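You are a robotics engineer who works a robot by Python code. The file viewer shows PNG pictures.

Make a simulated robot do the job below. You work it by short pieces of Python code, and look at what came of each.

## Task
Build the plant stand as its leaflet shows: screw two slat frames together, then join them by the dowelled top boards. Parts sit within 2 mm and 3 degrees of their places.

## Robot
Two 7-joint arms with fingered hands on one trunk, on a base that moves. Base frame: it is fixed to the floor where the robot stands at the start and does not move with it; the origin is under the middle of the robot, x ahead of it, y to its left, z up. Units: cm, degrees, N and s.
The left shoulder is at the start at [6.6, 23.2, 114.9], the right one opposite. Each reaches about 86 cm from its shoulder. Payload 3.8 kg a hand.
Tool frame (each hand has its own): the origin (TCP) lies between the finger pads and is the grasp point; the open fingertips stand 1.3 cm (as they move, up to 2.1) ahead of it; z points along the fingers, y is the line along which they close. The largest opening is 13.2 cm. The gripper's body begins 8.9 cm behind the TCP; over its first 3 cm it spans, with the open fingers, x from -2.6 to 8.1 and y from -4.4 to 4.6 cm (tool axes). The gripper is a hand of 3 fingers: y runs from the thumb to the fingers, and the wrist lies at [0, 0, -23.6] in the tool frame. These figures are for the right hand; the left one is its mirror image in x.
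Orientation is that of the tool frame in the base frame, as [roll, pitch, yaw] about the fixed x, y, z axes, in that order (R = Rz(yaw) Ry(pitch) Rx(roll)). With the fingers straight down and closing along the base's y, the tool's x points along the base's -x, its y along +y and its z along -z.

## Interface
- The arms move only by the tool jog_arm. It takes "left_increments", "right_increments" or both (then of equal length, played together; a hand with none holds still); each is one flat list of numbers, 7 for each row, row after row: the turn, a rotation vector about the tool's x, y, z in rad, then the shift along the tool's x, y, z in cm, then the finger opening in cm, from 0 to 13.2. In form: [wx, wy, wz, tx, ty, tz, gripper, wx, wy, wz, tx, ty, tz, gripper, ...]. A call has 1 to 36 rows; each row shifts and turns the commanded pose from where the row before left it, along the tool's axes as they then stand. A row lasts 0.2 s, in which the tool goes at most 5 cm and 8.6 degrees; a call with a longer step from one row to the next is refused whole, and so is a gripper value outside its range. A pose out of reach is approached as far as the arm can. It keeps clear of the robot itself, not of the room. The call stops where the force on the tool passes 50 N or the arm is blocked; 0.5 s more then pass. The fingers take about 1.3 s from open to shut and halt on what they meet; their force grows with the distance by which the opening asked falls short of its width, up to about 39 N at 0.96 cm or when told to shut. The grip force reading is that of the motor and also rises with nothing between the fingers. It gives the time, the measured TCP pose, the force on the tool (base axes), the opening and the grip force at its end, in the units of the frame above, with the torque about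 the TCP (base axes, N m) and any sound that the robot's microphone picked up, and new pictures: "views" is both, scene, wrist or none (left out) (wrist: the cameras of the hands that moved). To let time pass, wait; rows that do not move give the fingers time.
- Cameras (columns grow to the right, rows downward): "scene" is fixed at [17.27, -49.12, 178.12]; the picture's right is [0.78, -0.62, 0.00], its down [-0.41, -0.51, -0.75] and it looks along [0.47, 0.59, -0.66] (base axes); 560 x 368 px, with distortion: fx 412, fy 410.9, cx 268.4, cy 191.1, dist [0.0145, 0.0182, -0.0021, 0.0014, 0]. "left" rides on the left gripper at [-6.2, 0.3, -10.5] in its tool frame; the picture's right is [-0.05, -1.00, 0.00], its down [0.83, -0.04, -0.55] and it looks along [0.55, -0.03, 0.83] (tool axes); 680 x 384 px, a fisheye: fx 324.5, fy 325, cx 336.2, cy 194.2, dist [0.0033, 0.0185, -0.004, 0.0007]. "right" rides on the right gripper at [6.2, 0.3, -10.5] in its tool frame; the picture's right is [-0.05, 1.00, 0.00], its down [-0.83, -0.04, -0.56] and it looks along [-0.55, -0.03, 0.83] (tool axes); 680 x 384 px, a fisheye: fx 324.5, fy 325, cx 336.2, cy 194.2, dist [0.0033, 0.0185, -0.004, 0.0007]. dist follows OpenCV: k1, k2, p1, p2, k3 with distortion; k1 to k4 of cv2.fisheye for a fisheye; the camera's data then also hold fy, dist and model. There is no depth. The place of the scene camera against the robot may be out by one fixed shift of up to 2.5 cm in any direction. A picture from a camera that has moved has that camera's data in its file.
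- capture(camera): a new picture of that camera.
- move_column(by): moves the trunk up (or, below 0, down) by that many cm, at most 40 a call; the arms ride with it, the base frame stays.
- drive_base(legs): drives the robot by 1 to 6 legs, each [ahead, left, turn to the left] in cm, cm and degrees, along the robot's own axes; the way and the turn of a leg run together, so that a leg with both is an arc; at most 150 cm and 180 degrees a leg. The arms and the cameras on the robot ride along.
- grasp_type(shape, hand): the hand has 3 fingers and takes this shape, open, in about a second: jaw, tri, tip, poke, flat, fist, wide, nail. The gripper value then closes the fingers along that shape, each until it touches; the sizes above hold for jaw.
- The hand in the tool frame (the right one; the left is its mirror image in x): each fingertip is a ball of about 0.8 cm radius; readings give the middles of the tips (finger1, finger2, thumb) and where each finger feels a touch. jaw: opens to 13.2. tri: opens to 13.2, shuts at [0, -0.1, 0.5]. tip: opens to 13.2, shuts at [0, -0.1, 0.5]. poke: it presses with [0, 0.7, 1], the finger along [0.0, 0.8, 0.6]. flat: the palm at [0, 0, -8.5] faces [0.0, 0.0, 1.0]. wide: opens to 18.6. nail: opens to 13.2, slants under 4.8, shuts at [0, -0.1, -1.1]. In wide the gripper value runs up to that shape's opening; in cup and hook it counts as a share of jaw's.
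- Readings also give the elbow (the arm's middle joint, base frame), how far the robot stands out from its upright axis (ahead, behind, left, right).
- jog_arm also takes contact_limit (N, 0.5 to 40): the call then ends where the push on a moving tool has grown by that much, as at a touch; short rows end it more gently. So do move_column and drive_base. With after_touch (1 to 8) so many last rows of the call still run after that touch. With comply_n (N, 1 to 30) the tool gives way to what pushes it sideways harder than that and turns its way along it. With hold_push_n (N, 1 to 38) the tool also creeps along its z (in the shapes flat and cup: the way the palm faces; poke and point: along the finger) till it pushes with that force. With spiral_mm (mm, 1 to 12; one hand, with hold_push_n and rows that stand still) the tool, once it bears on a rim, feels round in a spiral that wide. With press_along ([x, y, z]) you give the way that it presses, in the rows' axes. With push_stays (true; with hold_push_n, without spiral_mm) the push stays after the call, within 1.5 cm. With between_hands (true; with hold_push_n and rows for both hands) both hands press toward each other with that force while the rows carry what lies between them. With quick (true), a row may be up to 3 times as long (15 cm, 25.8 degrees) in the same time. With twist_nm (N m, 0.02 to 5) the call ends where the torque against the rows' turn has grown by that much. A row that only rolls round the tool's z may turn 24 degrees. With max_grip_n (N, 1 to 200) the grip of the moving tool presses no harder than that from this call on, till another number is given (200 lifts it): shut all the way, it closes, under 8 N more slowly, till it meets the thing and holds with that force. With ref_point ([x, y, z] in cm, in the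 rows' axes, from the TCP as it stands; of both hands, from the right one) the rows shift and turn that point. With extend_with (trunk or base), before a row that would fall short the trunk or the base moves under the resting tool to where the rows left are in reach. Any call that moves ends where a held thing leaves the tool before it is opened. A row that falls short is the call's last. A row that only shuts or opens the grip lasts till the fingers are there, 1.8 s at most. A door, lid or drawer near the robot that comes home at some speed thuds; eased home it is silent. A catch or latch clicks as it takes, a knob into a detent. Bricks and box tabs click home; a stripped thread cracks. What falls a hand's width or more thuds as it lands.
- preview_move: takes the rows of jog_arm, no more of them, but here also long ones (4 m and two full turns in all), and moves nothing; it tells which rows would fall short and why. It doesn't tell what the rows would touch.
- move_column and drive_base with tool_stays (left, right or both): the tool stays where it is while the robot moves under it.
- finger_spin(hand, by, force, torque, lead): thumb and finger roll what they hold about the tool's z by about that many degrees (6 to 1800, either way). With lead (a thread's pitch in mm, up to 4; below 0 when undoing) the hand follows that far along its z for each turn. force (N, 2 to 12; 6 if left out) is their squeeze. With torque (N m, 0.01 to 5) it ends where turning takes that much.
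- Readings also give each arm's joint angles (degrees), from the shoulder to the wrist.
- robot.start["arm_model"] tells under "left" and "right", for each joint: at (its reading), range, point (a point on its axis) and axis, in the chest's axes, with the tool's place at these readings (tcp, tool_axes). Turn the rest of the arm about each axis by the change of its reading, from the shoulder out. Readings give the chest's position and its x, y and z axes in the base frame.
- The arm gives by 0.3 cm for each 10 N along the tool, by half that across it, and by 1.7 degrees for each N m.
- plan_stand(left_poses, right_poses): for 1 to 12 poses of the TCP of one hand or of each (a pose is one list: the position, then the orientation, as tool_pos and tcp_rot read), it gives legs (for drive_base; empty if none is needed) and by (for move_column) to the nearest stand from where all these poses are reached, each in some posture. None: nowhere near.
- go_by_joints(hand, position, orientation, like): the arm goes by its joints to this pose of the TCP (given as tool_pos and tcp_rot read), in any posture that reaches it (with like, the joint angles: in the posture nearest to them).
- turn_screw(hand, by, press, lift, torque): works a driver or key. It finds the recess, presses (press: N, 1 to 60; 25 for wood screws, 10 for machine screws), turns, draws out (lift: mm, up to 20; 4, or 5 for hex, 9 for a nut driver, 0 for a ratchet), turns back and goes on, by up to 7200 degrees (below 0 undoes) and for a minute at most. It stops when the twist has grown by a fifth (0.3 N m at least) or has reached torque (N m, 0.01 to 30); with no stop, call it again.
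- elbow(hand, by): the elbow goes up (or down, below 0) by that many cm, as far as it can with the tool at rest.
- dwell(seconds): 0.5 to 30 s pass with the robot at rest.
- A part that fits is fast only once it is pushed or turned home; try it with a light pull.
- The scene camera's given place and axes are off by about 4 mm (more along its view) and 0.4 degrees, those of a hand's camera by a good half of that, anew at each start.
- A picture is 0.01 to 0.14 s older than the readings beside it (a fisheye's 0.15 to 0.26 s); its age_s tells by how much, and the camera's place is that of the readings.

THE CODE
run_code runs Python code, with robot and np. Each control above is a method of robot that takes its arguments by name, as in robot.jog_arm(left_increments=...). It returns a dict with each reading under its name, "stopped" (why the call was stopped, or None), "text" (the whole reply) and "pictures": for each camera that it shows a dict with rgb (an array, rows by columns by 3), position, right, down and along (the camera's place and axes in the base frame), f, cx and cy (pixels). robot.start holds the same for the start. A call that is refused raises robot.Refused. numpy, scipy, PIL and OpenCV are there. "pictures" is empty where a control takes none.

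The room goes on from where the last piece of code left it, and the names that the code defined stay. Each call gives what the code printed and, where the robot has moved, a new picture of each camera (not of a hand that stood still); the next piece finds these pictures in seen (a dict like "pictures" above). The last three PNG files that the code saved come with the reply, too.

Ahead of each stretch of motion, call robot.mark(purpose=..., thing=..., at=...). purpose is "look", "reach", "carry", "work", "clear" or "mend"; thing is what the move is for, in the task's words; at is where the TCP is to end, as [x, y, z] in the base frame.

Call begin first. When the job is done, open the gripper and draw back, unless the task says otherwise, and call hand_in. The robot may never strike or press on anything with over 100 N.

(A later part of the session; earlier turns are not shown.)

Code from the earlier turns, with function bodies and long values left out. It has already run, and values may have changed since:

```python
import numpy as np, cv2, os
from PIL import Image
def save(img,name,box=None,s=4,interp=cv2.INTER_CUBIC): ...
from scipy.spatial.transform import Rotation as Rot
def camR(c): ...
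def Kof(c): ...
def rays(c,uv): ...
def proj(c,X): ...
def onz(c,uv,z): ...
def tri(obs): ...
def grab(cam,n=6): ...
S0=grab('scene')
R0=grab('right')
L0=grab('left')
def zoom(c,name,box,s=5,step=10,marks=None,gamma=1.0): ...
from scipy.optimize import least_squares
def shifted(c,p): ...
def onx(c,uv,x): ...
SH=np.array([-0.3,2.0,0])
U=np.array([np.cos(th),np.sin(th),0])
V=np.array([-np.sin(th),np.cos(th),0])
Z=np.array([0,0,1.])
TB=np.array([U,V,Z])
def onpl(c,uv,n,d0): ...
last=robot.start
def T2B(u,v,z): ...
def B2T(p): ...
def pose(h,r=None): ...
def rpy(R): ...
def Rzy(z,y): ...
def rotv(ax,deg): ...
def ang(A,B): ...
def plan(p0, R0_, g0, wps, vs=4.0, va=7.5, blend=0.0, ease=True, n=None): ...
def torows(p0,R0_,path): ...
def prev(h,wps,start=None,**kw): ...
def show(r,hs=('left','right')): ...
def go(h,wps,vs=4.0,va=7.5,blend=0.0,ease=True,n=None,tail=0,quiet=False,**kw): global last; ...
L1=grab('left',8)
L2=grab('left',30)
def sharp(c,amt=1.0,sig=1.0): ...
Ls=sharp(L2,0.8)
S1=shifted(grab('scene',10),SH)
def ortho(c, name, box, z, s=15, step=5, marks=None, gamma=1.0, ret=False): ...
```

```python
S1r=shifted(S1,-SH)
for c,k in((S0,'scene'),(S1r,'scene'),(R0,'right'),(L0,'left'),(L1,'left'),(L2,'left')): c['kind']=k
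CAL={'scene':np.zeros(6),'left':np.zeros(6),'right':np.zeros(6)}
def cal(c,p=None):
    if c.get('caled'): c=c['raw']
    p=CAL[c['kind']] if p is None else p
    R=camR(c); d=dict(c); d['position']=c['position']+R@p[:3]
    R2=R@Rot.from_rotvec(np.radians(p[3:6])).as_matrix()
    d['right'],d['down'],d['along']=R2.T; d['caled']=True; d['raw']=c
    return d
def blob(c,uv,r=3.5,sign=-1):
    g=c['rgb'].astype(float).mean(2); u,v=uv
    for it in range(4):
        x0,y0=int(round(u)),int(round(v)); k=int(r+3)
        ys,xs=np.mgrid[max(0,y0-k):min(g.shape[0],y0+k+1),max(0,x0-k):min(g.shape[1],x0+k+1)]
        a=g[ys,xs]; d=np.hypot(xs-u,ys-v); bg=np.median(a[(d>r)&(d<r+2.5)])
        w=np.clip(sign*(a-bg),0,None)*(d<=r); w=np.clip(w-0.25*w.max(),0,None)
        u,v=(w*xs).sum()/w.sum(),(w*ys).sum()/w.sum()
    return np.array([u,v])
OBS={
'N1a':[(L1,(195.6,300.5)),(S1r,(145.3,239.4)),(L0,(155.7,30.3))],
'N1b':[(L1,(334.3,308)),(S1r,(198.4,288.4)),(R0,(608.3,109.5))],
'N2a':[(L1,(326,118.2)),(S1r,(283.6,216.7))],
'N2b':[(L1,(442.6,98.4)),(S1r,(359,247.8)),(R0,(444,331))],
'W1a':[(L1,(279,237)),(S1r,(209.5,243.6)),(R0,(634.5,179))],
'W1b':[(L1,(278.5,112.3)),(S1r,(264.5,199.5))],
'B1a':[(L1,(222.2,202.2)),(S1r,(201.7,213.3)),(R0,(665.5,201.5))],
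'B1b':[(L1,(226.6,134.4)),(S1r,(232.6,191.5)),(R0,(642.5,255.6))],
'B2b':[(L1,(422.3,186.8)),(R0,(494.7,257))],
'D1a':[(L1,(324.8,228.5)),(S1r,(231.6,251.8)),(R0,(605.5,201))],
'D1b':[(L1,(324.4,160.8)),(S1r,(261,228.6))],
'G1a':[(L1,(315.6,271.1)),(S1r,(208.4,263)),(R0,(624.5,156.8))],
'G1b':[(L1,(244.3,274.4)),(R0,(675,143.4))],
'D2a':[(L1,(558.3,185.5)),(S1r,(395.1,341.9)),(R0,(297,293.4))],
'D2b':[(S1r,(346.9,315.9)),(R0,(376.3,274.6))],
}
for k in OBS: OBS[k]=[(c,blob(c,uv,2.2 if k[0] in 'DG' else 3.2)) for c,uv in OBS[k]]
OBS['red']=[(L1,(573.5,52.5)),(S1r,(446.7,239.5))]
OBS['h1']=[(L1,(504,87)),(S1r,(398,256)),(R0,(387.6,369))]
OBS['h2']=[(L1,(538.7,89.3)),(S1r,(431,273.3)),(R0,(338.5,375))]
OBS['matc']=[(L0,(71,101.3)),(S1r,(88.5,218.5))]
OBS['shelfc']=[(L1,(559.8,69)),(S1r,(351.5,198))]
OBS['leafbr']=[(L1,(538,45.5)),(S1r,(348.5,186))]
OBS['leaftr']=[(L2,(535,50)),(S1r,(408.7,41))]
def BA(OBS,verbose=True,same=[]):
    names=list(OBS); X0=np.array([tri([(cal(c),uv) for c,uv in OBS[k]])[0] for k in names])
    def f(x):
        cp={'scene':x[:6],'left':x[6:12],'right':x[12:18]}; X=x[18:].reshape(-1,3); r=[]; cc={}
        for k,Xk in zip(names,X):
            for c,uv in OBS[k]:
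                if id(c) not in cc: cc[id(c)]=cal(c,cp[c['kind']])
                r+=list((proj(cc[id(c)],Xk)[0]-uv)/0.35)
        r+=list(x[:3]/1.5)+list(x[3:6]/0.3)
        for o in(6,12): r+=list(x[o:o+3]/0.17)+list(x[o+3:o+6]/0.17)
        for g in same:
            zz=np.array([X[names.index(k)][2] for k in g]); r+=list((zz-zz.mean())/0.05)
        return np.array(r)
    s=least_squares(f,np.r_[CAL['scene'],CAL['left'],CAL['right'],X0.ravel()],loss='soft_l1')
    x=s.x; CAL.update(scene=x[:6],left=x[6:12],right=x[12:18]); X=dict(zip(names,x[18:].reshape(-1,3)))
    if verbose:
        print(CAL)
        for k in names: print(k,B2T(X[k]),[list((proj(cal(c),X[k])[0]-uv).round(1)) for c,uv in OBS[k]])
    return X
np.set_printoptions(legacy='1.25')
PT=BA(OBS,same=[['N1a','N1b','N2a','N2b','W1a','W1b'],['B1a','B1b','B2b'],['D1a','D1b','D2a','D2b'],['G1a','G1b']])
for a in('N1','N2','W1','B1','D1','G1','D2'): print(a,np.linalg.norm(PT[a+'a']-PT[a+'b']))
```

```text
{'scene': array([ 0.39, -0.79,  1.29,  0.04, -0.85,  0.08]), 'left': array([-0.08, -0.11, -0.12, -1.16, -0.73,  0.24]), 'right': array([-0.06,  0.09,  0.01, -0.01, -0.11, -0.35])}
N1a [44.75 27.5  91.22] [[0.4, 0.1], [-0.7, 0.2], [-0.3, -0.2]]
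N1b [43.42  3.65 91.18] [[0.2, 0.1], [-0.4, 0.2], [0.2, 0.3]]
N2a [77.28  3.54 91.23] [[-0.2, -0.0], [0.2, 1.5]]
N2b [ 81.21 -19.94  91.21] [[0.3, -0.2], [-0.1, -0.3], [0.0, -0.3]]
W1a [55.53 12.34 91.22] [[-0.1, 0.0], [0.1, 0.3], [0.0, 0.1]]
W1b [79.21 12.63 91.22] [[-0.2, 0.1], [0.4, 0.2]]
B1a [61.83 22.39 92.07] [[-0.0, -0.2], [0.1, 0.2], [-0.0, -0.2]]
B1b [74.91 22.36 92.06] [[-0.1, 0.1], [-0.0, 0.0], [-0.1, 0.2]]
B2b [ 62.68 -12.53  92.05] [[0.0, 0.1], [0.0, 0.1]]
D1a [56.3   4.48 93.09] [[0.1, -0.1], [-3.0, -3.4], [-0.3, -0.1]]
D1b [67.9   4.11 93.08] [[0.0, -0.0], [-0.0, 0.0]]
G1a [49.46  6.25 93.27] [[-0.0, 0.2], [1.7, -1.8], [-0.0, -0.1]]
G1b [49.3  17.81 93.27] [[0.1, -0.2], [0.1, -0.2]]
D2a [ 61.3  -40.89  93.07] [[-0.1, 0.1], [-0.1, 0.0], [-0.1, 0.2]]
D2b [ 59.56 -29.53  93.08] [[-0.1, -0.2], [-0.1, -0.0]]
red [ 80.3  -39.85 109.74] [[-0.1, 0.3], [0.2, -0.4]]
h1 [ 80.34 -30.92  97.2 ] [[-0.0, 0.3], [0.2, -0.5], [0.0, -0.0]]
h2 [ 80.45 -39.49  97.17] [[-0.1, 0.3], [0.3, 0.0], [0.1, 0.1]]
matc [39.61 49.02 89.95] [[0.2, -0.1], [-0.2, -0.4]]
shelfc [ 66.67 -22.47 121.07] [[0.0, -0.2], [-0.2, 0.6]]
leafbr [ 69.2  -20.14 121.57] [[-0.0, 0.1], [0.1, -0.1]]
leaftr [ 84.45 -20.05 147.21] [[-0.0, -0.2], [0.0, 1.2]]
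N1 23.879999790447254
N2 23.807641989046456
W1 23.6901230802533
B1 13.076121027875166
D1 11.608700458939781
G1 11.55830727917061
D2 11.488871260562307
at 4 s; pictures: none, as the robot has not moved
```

```python
def tips(h,r): 
    p,R=pose(h,r); return p+np.array(r[h+'_fingertips'])@R.T
def circ(c,X,rad,n=24):
    d=X-c['position']; D=np.linalg.norm(d); d/=D; a=np.cross(d,[0,0,1.]); a/=np.linalg.norm(a); b=np.cross(d,a)
    t=np.linspace(0,2*np.pi,n,endpoint=False); 
    return proj(c,X+rad*(np.outer(np.cos(t),a)+np.outer(np.sin(t),b)))
zoom(L2,'a.png',(110,105,570,230),3,20,marks=np.vstack([circ(L2,X,0.8) for X in tips('left',last)]))
zoom(R0,'b.png',(110,105,570,230),3,20,marks=np.vstack([circ(R0,X,0.8) for X in tips('right',robot.start)]))
for c in (L0,L1,L2,R0): print({k:v for k,v in c.items() if k!='rgb'})
p,R=pose('left'); print((L2['position']-p)@R, R.T@camR(L2))
p,R=pose('left',robot.start); print((L0['position']-p)@R, R.T@camR(L0))
```

```text
{'position': array([ 41.69,  11.6 , 131.79]), 'right': array([ 0.05, -1.  ,  0.  ]), 'down': array([-0.83, -0.04,  0.56]), 'along': array([-0.55, -0.03, -0.83]), 'f': 324.5, 'cx': 336.2, 'cy': 194.2, 'fy': 325.0, 'dist': array([ 0.  ,  0.02, -0.  ,  0.  ]), 'model': 'fisheye', 'age_s': 0.229, 'sd': 5.394325708148346, 'kind': 'left'}
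{'position': array([ 45.67,  11.51, 144.27]), 'right': array([ 0.14, -0.99,  0.  ]), 'down': array([-0.95, -0.14, -0.3 ]), 'along': array([ 0.29,  0.04, -0.96]), 'f': 324.5, 'cx': 336.2, 'cy': 194.2, 'fy': 325.0, 'dist': array([ 0.  ,  0.02, -0.  ,  0.  ]), 'model': 'fisheye', 'age_s': 0.198, 'sd': 5.949075003907682, 'kind': 'left'}
{'position': array([ 51.04,  11.18, 147.87]), 'right': array([ 0.19, -0.98,  0.05]), 'down': array([-0.49, -0.14, -0.86]), 'along': array([ 0.85,  0.14, -0.51]), 'f': 324.5, 'cx': 336.2, 'cy': 194.2, 'fy': 325.0, 'dist': array([ 0.  ,  0.02, -0.  ,  0.  ]), 'model': 'fisheye', 'age_s': 0.21, 'sd': 5.185033384311617, 'kind': 'left'}
{'position': array([ 32.32, -20.88, 121.71]), 'right': array([0.05, 1.  , 0.  ]), 'down': array([ 0.83, -0.04,  0.56]), 'along': array([ 0.56, -0.03, -0.83]), 'f': 324.5, 'cx': 336.2, 'cy': 194.2, 'fy': 325.0, 'dist': array([ 0.  ,  0.02, -0.  ,  0.  ]), 'model': 'fisheye', 'age_s': 0.209, 'sd': 4.524244412908381, 'kind': 'right'}
[ -6.32   0.3  -10.26] [[-0.05  0.83  0.55]
 [-1.   -0.04 -0.03]
 [-0.   -0.55  0.83]]
[ -6.1    0.16 -10.49] [[-0.05  0.83  0.55]
 [-1.   -0.04 -0.03]
 [ 0.   -0.56  0.83]]
at 4 s; pictures: a.png, b.png
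```

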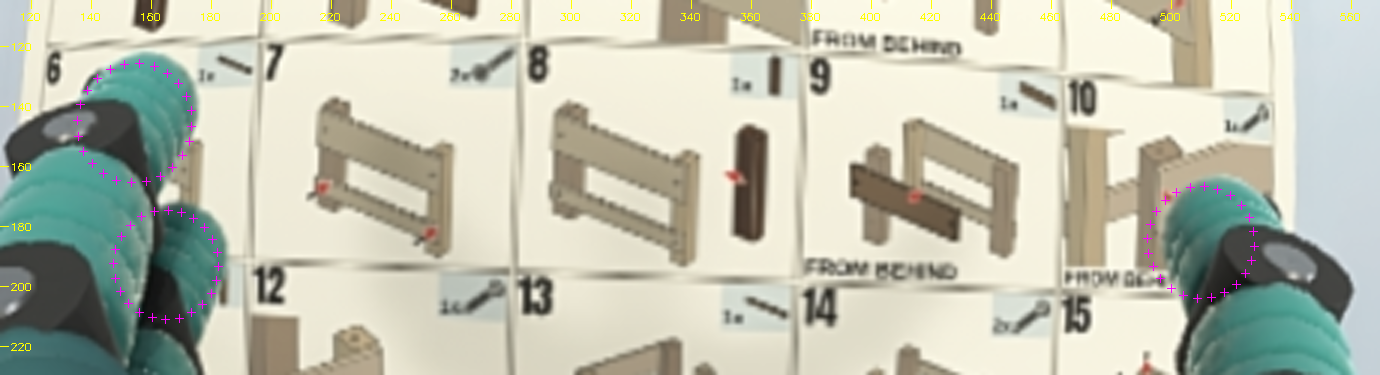

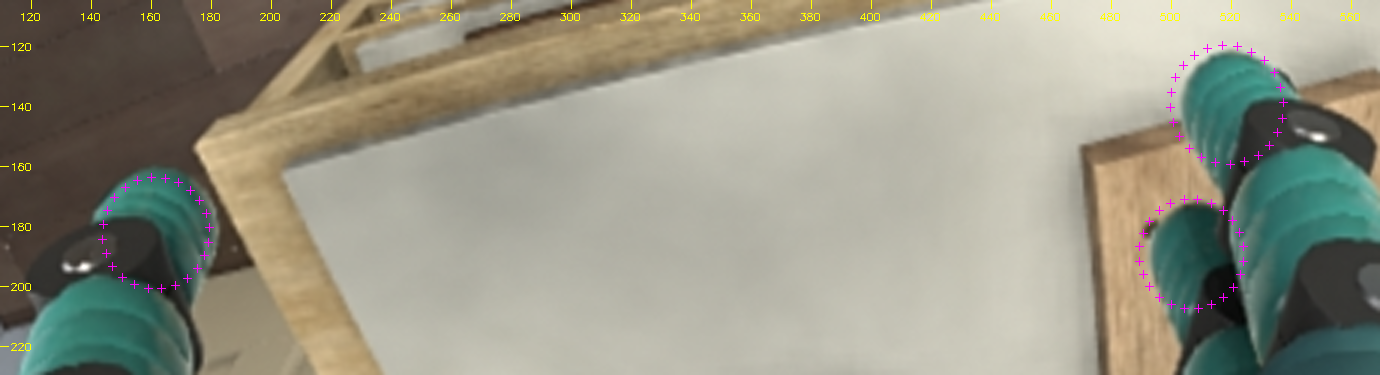

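```python
OBS['D1a']=[o for o in OBS['D1a'] if o[0] is not S1r]; OBS['G1a']=[o for o in OBS['G1a'] if o[0] is not S1r]
def BA(OBS,verbose=True,same=[],sp=0.35,per=(0.05,0.1),fixed={}):
    names=list(OBS); X0=np.array([tri([(cal(c),uv) for c,uv in OBS[k]])[0] for k in names])
    cams={}
    for k in names:
        for c,uv in OBS[k]:
            if c['kind']!='scene': cams[id(c)]=c
    ids=list(cams); nc=len(ids)
    def mk(x):
        cp={'scene':x[:6],'left':x[6:12],'right':x[12:18]}; cc={}
        for k in names:
            for c,uv in OBS[k]:
                if id(c) not in cc:
                    p=cp[c['kind']].copy()
                    if id(c) in cams: i=ids.index(id(c)); p=p+x[18+6*i:24+6*i]
                    cc[id(c)]=cal(c,p)
        return cc
    def f(x):
        X=x[18+6*nc:].reshape(-1,3); r=[]; cc=mk(x)
        for k,Xk in zip(names,X):
            for c,uv in OBS[k]:
                e=(proj(cc[id(c)],Xk)[0]-uv)/sp
                r+=list(e/np.sqrt(np.sqrt(1+e**2/4)))
        r+=list(x[:3]/1.5)+list(x[3:6]/0.3)
        for o in(6,12): r+=list(x[o:o+3]/0.17)+list(x[o+3:o+6]/0.17)
        for i in range(nc): r+=list(x[18+6*i:21+6*i]/per[0])+list(x[21+6*i:24+6*i]/per[1])
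        for g in same:
            zz=np.array([X[names.index(k)][2] for k in g]); r+=list((zz-zz.mean())/0.05)
        for k,z in fixed.items(): r.append((X[names.index(k)][2]-z)/0.05)
        return np.array(r)
    s=least_squares(f,np.r_[CAL['scene'],CAL['left'],CAL['right'],np.zeros(6*nc),X0.ravel()])
    x=s.x; CAL.update(scene=x[:6],left=x[6:12],right=x[12:18]); X=dict(zip(names,x[18+6*nc:].reshape(-1,3))); cc=mk(x)
    if verbose:
        print(CAL,'cost',s.cost); print(x[18:18+6*nc].reshape(-1,6))
        for k in names: print(k,B2T(X[k]),[list((proj(cc[id(c)],X[k])[0]-uv).round(1)) for c,uv in OBS[k]])
    return X,cc
SAME=[['N1a','N1b','N2a','N2b','W1a','W1b'],['B1a','B1b','B2b'],['D1a','D1b','D2a','D2b'],['G1a','G1b']]
PT,CC=BA(OBS,same=SAME)
for a in('N1','N2','W1','B1','D1','G1','D2'): print(a,np.linalg.norm(PT[a+'a']-PT[a+'b']))
PT2,CC2=BA(OBS,same=SAME,per=(0.3,0.6))
for a in('N1','N2','W1','B1','D1','G1','D2'): print(a,np.linalg.norm(PT2[a+'a']-PT2[a+'b']))
```

```text
{'scene': array([-0.35, -0.65,  1.01,  0.14, -0.3 , -0.09]), 'left': array([-0.14,  0.  , -0.03, -0.39, -0.35,  0.22]), 'right': array([-0.12,  0.17,  0.03, -0.11, -0.22, -0.14])} cost 35.358734284372645
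[[ 0.01  0.06  0.02 -0.3  -0.09  0.1 ]
 [-0.01 -0.02 -0.01  0.09 -0.03  0.04]
 [-0.01  0.02  0.   -0.04 -0.08 -0.05]
 [-0.01 -0.03 -0.01  0.08 -0.01 -0.06]]
N1a [45.13 27.19 91.19] [[0.3, 0.1], [-0.5, -0.1], [-0.2, -0.2]]
N1b [43.7   3.47 91.16] [[0.2, 0.3], [-0.3, -0.1], [0.1, 0.3]]
N2a [77.64  3.26 91.21] [[-0.2, -0.1], [0.2, 1.5]]
N2b [ 81.6  -20.29  91.2 ] [[0.1, -0.1], [-0.0, -0.2], [-0.0, -0.4]]
W1a [55.83 12.11 91.2 ] [[-0.1, 0.0], [0.2, 0.1], [-0.1, -0.0]]
W1b [79.6  12.36 91.2 ] [[-0.2, 0.0], [0.2, 0.2]]
B1a [62.14 22.1  92.09] [[0.0, -0.2], [0.0, 0.0], [-0.0, -0.2]]
B1b [75.25 22.06 92.07] [[-0.0, 0.0], [-0.1, 0.0], [-0.1, 0.1]]
B2b [ 62.94 -12.78  92.07] [[0.1, 0.0], [0.1, 0.1]]
D1a [56.57  4.29 93.13] [[-0.0, -0.1], [-0.0, -0.1]]
D1b [68.18  3.86 93.12] [[0.1, -0.0], [-0.1, -0.1]]
G1a [49.77  6.05 93.28] [[-0.0, 0.1], [-0.0, 0.1]]
G1b [49.61 17.56 93.28] [[0.1, -0.2], [0.1, -0.2]]
D2a [ 61.48 -41.21  93.11] [[-0.1, 0.2], [0.0, -0.1], [-0.1, 0.1]]
D2b [ 59.74 -29.81  93.12] [[-0.0, -0.3], [-0.1, -0.1]]
red [ 80.43 -40.17 109.94] [[-0.1, 0.3], [0.2, -0.4]]
h1 [ 80.61 -31.28  97.28] [[-0.1, 0.4], [0.3, -0.4], [-0.0, 0.0]]
h2 [ 80.7  -39.89  97.28] [[-0.2, 0.4], [0.3, 0.1], [0.1, 0.2]]
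matc [39.97 48.58 89.77] [[0.1, -0.1], [-0.1, -0.2]]
shelfc [ 66.69 -22.61 121.17] [[0.1, -0.3], [-0.3, 0.8]]
leafbr [ 69.23 -20.28 121.68] [[0.0, -0.0], [-0.0, 0.0]]
leaftr [ 84.38 -20.1  147.67] [[-0.0, -0.2], [0.0, 0.4]]
N1 23.768758334558996
N2 23.877177535548604
W1 23.763897724875093
B1 13.11131806118442
D1 11.618528164444022
G1 11.5107669280154
D2 11.534588348663261
{'scene': array([-0.88, -0.82,  0.9 , -0.07, -0.07, -0.03]), 'left': array([-0.03,  0.01,  0.03, -0.08, -0.03,  0.03]), 'right': array([-0.05,  0.02, -0.02,  0.  , -0.03, -0.01])} cost 16.04887586041074
[[ 0.05 -0.02  0.03 -0.96 -0.38  0.41]
 [-0.14  0.02  0.04  0.03  0.04 -0.09]
 [-0.15  0.06 -0.05  0.03 -0.4  -0.16]
 [ 0.01  0.02  0.01 -0.05  0.    0.04]]
N1a [44.97 27.08 91.12] [[0.4, -0.1], [-0.4, -0.2], [-0.1, 0.0]]
N1b [43.46  3.36 91.1 ] [[0.1, 0.3], [-0.1, -0.1], [0.0, 0.2]]
N2a [77.31  3.05 91.14] [[-0.2, -0.1], [0.1, 1.6]]
N2b [ 81.21 -20.45  91.12] [[0.2, -0.3], [-0.2, -0.1], [-0.0, -0.3]]
W1a [55.6  11.95 91.13] [[-0.2, 0.1], [0.3, 0.1], [-0.0, 0.0]]
W1b [79.27 12.12 91.13] [[-0.1, -0.0], [0.2, 0.2]]
B1a [61.92 21.92 91.99] [[-0.0, -0.1], [0.1, 0.0], [-0.0, -0.2]]
B1b [74.99 21.82 91.97] [[-0.0, 0.1], [-0.1, 0.0], [-0.0, 0.2]]
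B2b [ 62.66 -12.92  91.97] [[0.0, -0.0], [0.0, -0.0]]
D1a [56.32  4.13 93.08] [[0.0, -0.1], [0.0, -0.1]]
D1b [67.89  3.68 93.07] [[0.0, 0.0], [-0.0, -0.1]]
G1a [49.54  5.91 93.21] [[-0.1, 0.1], [-0.1, 0.1]]
G1b [49.4  17.42 93.22] [[0.1, -0.2], [0.1, -0.1]]
D2a [ 61.13 -41.3   93.07] [[-0.1, 0.1], [0.0, -0.1], [-0.1, 0.1]]
D2b [ 59.41 -29.91  93.08] [[0.1, -0.3], [-0.1, -0.2]]
red [ 80.14 -40.27 109.8 ] [[-0.0, 0.1], [0.1, -0.1]]
h1 [ 80.27 -31.42  97.16] [[-0.1, 0.2], [0.2, -0.2], [-0.0, 0.0]]
h2 [ 80.36 -40.01  97.15] [[-0.1, 0.1], [0.1, 0.2], [0.1, 0.2]]
matc [39.71 48.   89.99] [[0.1, -0.0], [-0.1, -0.1]]
shelfc [ 66.42 -22.6  121.17] [[0.1, -0.3], [-0.3, 0.6]]
leafbr [ 68.95 -20.3  121.66] [[-0.0, 0.0], [0.0, -0.0]]
leaftr [ 83.95 -20.12 147.77] [[0.0, 0.0], [-0.0, -0.0]]
N1 23.76603007618521
N2 23.823289779787086
W1 23.674747201632655
B1 13.062394583139907
D1 11.57751721790195
G1 11.508110560477622
D2 11.519304993554126
at 4 s; pictures: none, as the robot has not moved
```

```python
last=robot.dwell(seconds=0.5)
L3=grab('left',10)
show(last,('left',)); print(L3['position']-L2['position'], ang(camR(L3),camR(L2)))
a=L2['rgb'].astype(np.float32).mean(2)[40:340,200:480]; b=L3['rgb'].astype(np.float32).mean(2)[40:340,200:480]
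print(cv2.phaseCorrelate(a,b))
b=seen['left']['rgb'].astype(np.float32).mean(2)[40:340,200:480]
print(cv2.phaseCorrelate(a,b))
zoom(S1,'a.png',(315,190,480,368),7)
```

```text
left T [ 62.79   0.85 142.1 ] rot [2.6, 86.9, 13.6] F [0.3, 0.1, 0.7] w 13.19 gf 0.2 J [147.0, 60.8, -84.7, 102.2, -142.2, 85.0, -7.2]
[-0.03  0.   -0.01] 0.012558940891001031
((0.11502183867105487, 4.257058483757248), 0.9674800989362928)
((0.003331297793579324, 0.00663589051521285), 0.999491399968112)
at 5 s; pictures: scene, a.png
```

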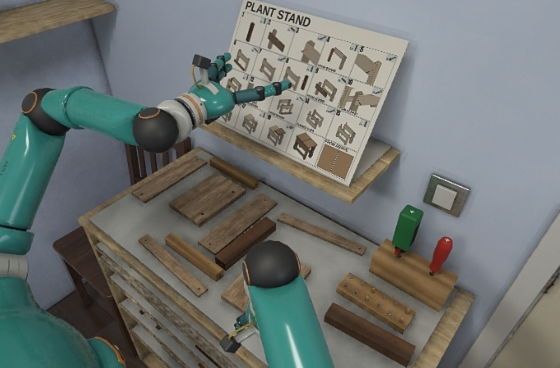

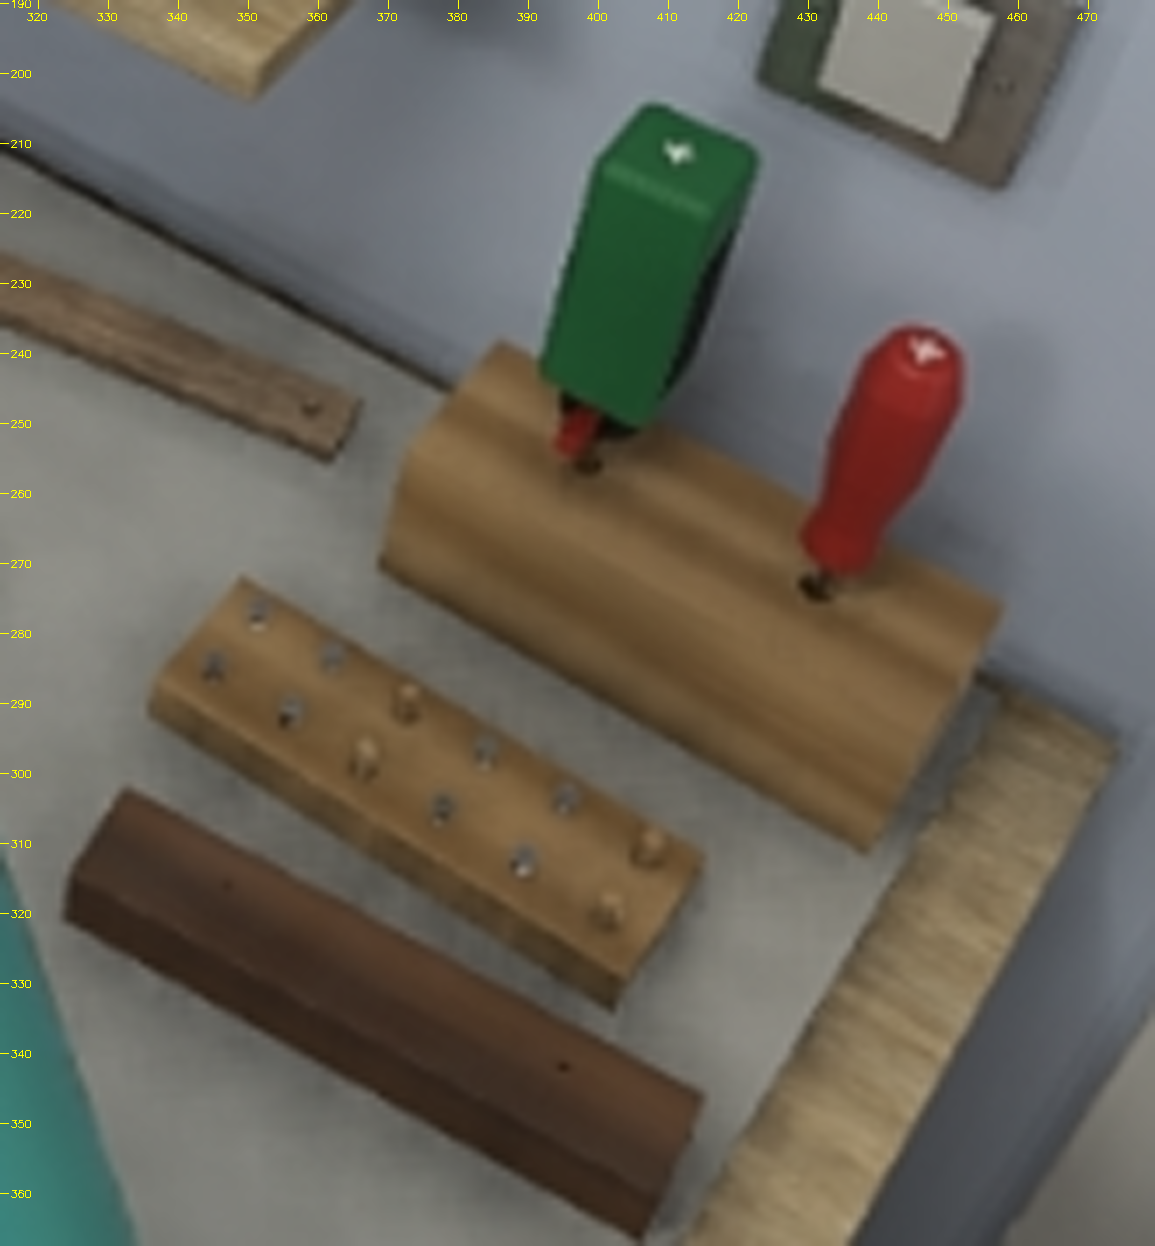

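```python
L3['kind']='left'
from scipy.ndimage import map_coordinates, gaussian_filter
S=CC2[id(S1r)]; L1c=CC2[id(L1)]; R0c=CC2[id(R0)]; L0c=CC2[id(L0)]
CORN=np.array([[i,j,k] for i in(-.5,.5) for j in(-.5,.5) for k in(-.5,.5)])
EDG=[(a,b) for a in range(8) for b in range(a+1,8) if np.sum(CORN[a]!=CORN[b])==1]
def boxedges(c,ctr,R,dims):
    # visible edges: list of (a,b,silhouette)
    out=[]; loc=(c['position']-ctr)@R
    for a,b in EDG:
        ax=[i for i in range(3) if CORN[a][i]==CORN[b][i]]
        vis=[np.sign(CORN[a][i])*loc[i]>dims[i]/2 for i in ax]
        if any(vis): out.append((a,b,not all(vis)))
    return out
def bc(ctr,R,dims): return ctr+(CORN*dims)@R.T
def drawbox(c,img,ctr,R,dims,box,s,col=(255,0,255)):
    C=bc(ctr,R,np.array(dims))
    for a,b,sil in boxedges(c,ctr,R,dims):
        uv=proj(c,C[a]+np.linspace(0,1,25)[:,None]*(C[b]-C[a]))
        for u,v in uv:
            if abs(u)<5000 and abs(v)<5000: cv2.circle(img,(int((u-box[0]+.5)*s),int((v-box[1]+.5)*s)),1,col,-1)
def overlay(c,name,box,s,boxes,pts=None,step=20,gamma=1.0):
    zoom(c,name,box,s,step,marks=None if pts is None else proj(c,pts),gamma=gamma); img=np.array(Image.open(name))
    for ctr,R,dims in boxes: drawbox(c,img,ctr,R,dims,box,s)
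    Image.fromarray(img).save(name)
def Rz(d): return rotv([0,0,1],d)
def tbox(u,v,zb,yaw,dims): return (T2B(u,v,zb+dims[2]/2),TB.T@Rz(yaw),np.array(dims,float))
def edgepts(c,ctr,R,dims,rng=3.0,spacing=0.5,only=None,thr=6,mask=None):
    if 'sm' not in c: c['sm']=gaussian_filter(c['rgb'].astype(float),(0.5,0.5,0))
    im=c['sm']; H,W=im.shape[:2]; C=bc(ctr,R,dims); out=[]
    for a,b,sil in boxedges(c,ctr,R,dims):
        if only is not None and not only(a,b,sil): continue
        L=np.linalg.norm(C[b]-C[a]); n=max(2,int(L/spacing)); m=min(0.25/L,0.3)
        ts=np.linspace(m,1-m,n); X=C[a]+ts[:,None]*(C[b]-C[a])
        uv=proj(c,X); d=proj(c,X+0.01*(C[b]-C[a])/L)-uv; d/=np.linalg.norm(d,axis=1)[:,None]; nn=np.c_[-d[:,1],d[:,0]]
        o=np.arange(-rng-.75,rng+.751,0.25)
        for t,p,q,dd in zip(ts,uv,nn,d):
            if not(4<p[0]<W-5 and 4<p[1]<H-5): continue
            pr=0
            for w in(-1,0,1):
                P=p+o[:,None]*q+w*dd
                pr=pr+np.stack([map_coordinates(im[...,k],[P[:,1],P[:,0]],order=1,mode='nearest') for k in range(3)],1)/3
            if np.any((pr[:,1]-pr[:,0]>18)): continue   # teal finger
            if mask is not None and mask(p): continue
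            g=np.linalg.norm(pr[4:]-pr[:-4],axis=1); oo=o[2:-2]
            i=np.argmax(g*np.exp(-0.5*(oo/(rng*0.9))**2))
            while 0<i<len(g)-1 and (g[i+1]>g[i] or g[i-1]>g[i]): i+=1 if g[i+1]>g[i-1] else -1
            if i==0 or i==len(g)-1 or g[i]<thr: continue
            off=oo[i]+0.25*0.5*(g[i-1]-g[i+1])/(g[i-1]-2*g[i]+g[i+1]-1e-9)
            out.append((a,b,t,p+off*q,q,g[i]))
    return out
def fitmodel(cams,model,x0,sig,rngs=(4,2.5,1.5,1.5),only=None,sp=0.3,extra=None,spacing=0.5,thr=6,verbose=False):
    # model(x)-> list of (ctr,R,dims)
    x0=np.array(x0,float); x=x0.copy(); sig=np.array(sig,float)
    for rng in rngs:
        B=model(x); E=[]
        for c in cams:
            for j,bx in enumerate(B):
                e=edgepts(c,*bx,rng=rng,only=(None if only is None else (lambda a,b,s:only(j,a,b,s))),spacing=spacing,thr=thr)
                if len(B)>1: e=[q for q in e if not occluded(c,B,j,q)]
                if e: E.append((c,j,np.array([q[0] for q in e]),np.array([q[1] for q in e]),np.array([q[2] for q in e]),np.array([q[3] for q in e]),np.array([q[4] for q in e])))
        def f(x,raw=False):
            B=model(x); r=[]
            for c,j,a,b,t,p,q in E:
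                C=bc(*B[j]); X=C[a]+t[:,None]*(C[b]-C[a]); r.append(((proj(c,X)-p)*q).sum(1))
            r=np.concatenate(r)
            if raw: return r
            e=r/sp; e=np.sign(e)*np.sqrt(2*np.log1p(e**2/2))
            return np.r_[e,(x-x0)/sig,[] if extra is None else extra(x)]
        x=least_squares(f,x).x
    r=f(x,True)
    if verbose: print('  n',len(r),'med',round(np.median(abs(r)),2),'inl',round(np.mean(abs(r)<0.7),2))
    return x
def occluded(c,B,j,q):
    C=bc(*B[j]); X=C[q[0]]+q[2]*(C[q[1]]-C[q[0]])
    for k,(ctr,R,dims) in enumerate(B):
        if k==j: continue
        o=(X-ctr)@R; d=(c['position']-X)@R; h=dims/2+0.08
        with np.errstate(divide='ignore',invalid='ignore'):
            t1=(-h-o)/d; t2=(h-o)/d
        lo=np.max(np.minimum(t1,t2)); hi=np.min(np.maximum(t1,t2))
        if hi>max(lo,0) and lo<1: return True
    return False
ZT=90.2
init={'N1':(44.2,15.2,86.2,(26.7,3,0.9)),'N2':(79.3,-8.7,99.4,(26.7,3,0.9)),'W1':(67.4,12.05,0.4,(26.7,6.9,0.9)),'W2':(67.4,43.2,0,(26.7,6.9,0.9)),
'B1':(68.5,26.3,-0.4,(19.8,13.7,1.8)),'B2':(56.0,-9.0,4,(19.8,13.7,1.8)),'D1':(62.4,4.3,-2.2,(20,4,3)),'D2':(59.8,-35.4,98.6,(20,4,3)),'G1':(49.45,11.9,90.7,(20,2.7,3)),'G2':(82,28.8,90,(20,2.7,3))}
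PARTS={}
for k,(u,v,yaw,d) in init.items():
    x=fitmodel([S,L1c,R0c],lambda x:[tbox(x[0],x[1],x[6],x[2],x[3:6])],[u,v,yaw,*d,ZT],[1,1,3,.5,.5,.3,.3],verbose=True,rngs=(3,2,1.5,1.2))
    PARTS[k]=x; print(k,x,'top',round(x[5]+x[6],2))
BX=[tbox(x[0],x[1],x[6],x[2],x[3:6]) for x in PARTS.values()]
overlay(S,'a.png',(120,140,430,368),5,BX); overlay(L1c,'b.png',(110,80,590,325),3,BX)
```

```text
n 460 med 0.25 inl 0.89
N1 [44.28 15.25 86.49 26.86  3.05  0.96 90.21] top 91.17
  n 449 med 0.15 inl 0.96
N2 [79.36 -8.71 99.61 27.04  3.13  0.94 90.12] top 91.06
  n 473 med 0.23 inl 0.87
W1 [67.61 12.1   0.03 26.94  6.99  0.98 90.14] top 91.12
  n 224 med 0.11 inl 0.96
W2 [67.46 42.48  0.14 27.32  6.83  0.01 91.57] top 91.58
  n 508 med 0.16 inl 0.97
B1 [68.52 26.5  -0.42 20.14 13.76  1.73 90.27] top 92.0
  n 398 med 0.21 inl 0.92
B2 [55.86 -8.76  3.93 20.17 13.6   1.63 90.32] top 91.95
  n 364 med 0.14 inl 0.94
D1 [62.35  4.38 -1.81 20.07  4.04  2.94 90.23] top 93.17
  n 366 med 0.12 inl 0.95
D2 [ 59.99 -35.34  96.73  20.15   4.08   2.89  90.15] top 93.04
  n 404 med 0.14 inl 0.97
G1 [49.33 11.98 90.88 20.14  2.73  2.83 90.33] top 93.17
  n 391 med 0.17 inl 0.95
G2 [82.32 28.69 89.99 20.24  2.87  2.63 90.67] top 93.3
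at 5 s; pictures: a.png, b.png
```

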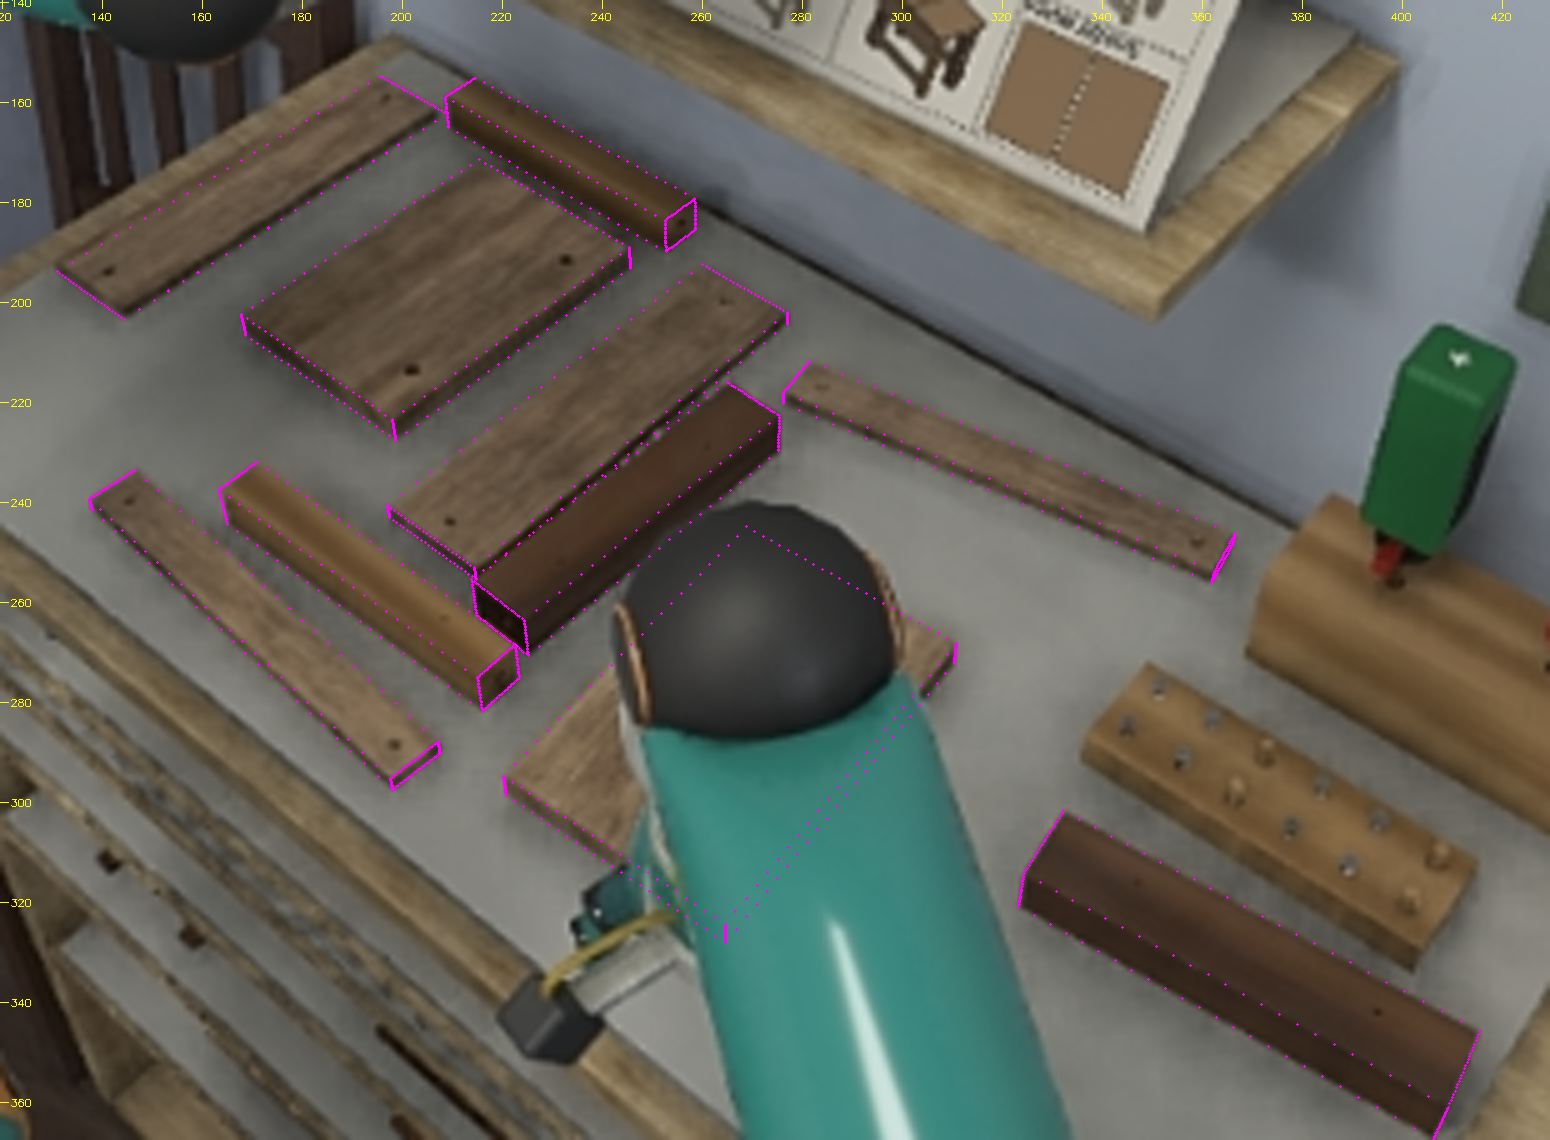

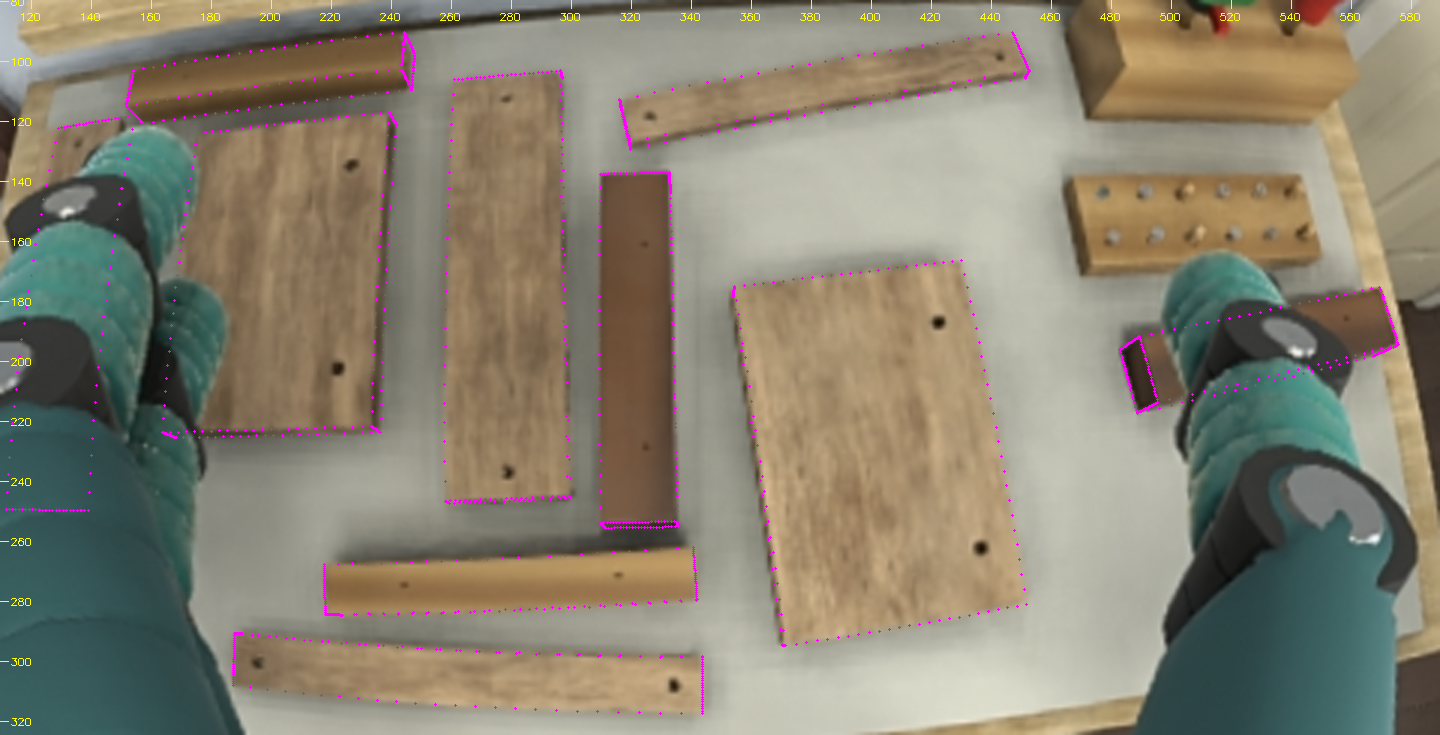

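```python
scrS=[(351.5,277),(362.3,283.2),(373,288.7),(384,296.7),(395.5,303.3),(407.5,309.3),(345,284.3),(356,291),(367,296.5),(377.8,304.7),(389.5,312.3),(401.7,318.7)]
scrL=[(477.5,143.3),(491.5,143),(506,142.3),(517.7,142.8),(529.8,142.7),(543,142),(481,158.3),(495.3,157.7),(509.7,156.7),(521.2,157.4),(533.5,157.2),(546.3,156.5)]
scrR=[(419.8,310.8),(400.5,314),(382,320.7),(362,321),(343.5,323.5),(324.3,328.3),(418.5,299.2),(398,303.3),(379,310.5),(358,310.5),(338.5,312.7),(319.5,319)]
for a,b,c in zip(scrS,scrL,scrR):
    X,e=tri([(S,a),(L1c,b),(R0c,c)]); print(B2T(X),e)
FIX={}
for k,(u,v,zb,yaw,d) in {'block':(68.8,-32.3,90.2,90,(18.5,6.4,2.2)),'holder':(80.4,-35.6,90.2,90,(19,8.5,7)),'shelf':(76,0.3,119.2,90,(45.8,19.2,2)),'drv':(80.3,-31.4,100.5,0,(3.8,3.8,11))}.items():
    x=fitmodel([S,L1c]+([R0c] if k in('block','holder') else []),lambda x:[tbox(x[0],x[1],x[6],x[2],x[3:6])],[u,v,yaw,*d,zb],[1,1,3 if k!='drv' else 15,1,1,1,.3 if zb<91 else 1],verbose=True,rngs=(4,3,2,1.5,1.2)) if k!='drv' else np.array([u,v,yaw,*d,zb])
    FIX[k]=x; print(k,x,'top',round(x[5]+x[6],2))
BF=[tbox(x[0],x[1],x[6],x[2],x[3:6]) for x in FIX.values()]
overlay(S,'a.png',(315,140,480,368),6,BF); overlay(L1c,'b.png',(400,0,600,200),5,BF)
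print('drv top',B2T(onpl(S,(411.3,211.2),U,80.27)), B2T(onpl(S,(411.3,211.2),V,-31.42)))
print('switch',B2T(onpl(S,[(423,200),(458,216),(432,173),(469,188)],U,85.5)))
print('feet',onz(L0c,[(335,79),(385,82)],3))
overlay(S,'c.png',(0,0,560,368),2,BF)
```

```text
[ 70.2  -24.7   92.94] [0.06, 0.05, 0.02]
[ 70.29 -27.74  92.86] [0.01, 0.05, 0.06]
[ 70.14 -30.69  93.51] [0.07, 0.01, 0.06]
[ 70.25 -33.78  92.93] [0.06, 0.05, 0.02]
[ 70.3  -36.76  92.93] [0.01, 0.05, 0.04]
[ 70.19 -39.79  93.48] [0.06, 0.06, 0.07]
[ 67.17 -24.7   92.96] [0.03, 0.07, 0.04]
[ 67.24 -27.79  92.94] [0.02, 0.06, 0.04]
[ 67.18 -30.72  93.57] [0.08, 0.01, 0.07]
[ 67.21 -33.77  92.97] [0.03, 0.02, 0.03]
[ 67.23 -36.82  92.86] [0.03, 0.03, 0.03]
[ 67.15 -39.76  93.48] [0.1, 0.06, 0.12]
  n 418 med 0.12 inl 0.97
block [ 68.74 -32.24  90.23  18.16   6.11   2.06  90.12] top 92.18
  n 468 med 0.19 inl 0.95
holder [ 80.32 -35.71  90.28  19.15   7.09   7.06  90.12] top 97.17
  n 456 med 0.27 inl 0.84
shelf [ 75.49   0.09  90.31  45.5   18.24   1.65 119.53] top 121.19
drv [ 80.3 -31.4   0.    3.8   3.8  11.  100.5] top 111.5
drv top [[ 80.27 -31.16 112.67]] [[ 79.26 -31.42 113.59]]
switch [[ 85.5  -31.55 112.7 ]
 [ 85.5  -39.77 112.7 ]
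 [ 85.5  -31.51 120.79]
 [ 85.5  -39.58 120.9 ]]
feet [[10.77 10.58  3.  ]
 [10.93 -9.59  3.  ]]
at 5 s; pictures: a.png, b.png, c.png
```

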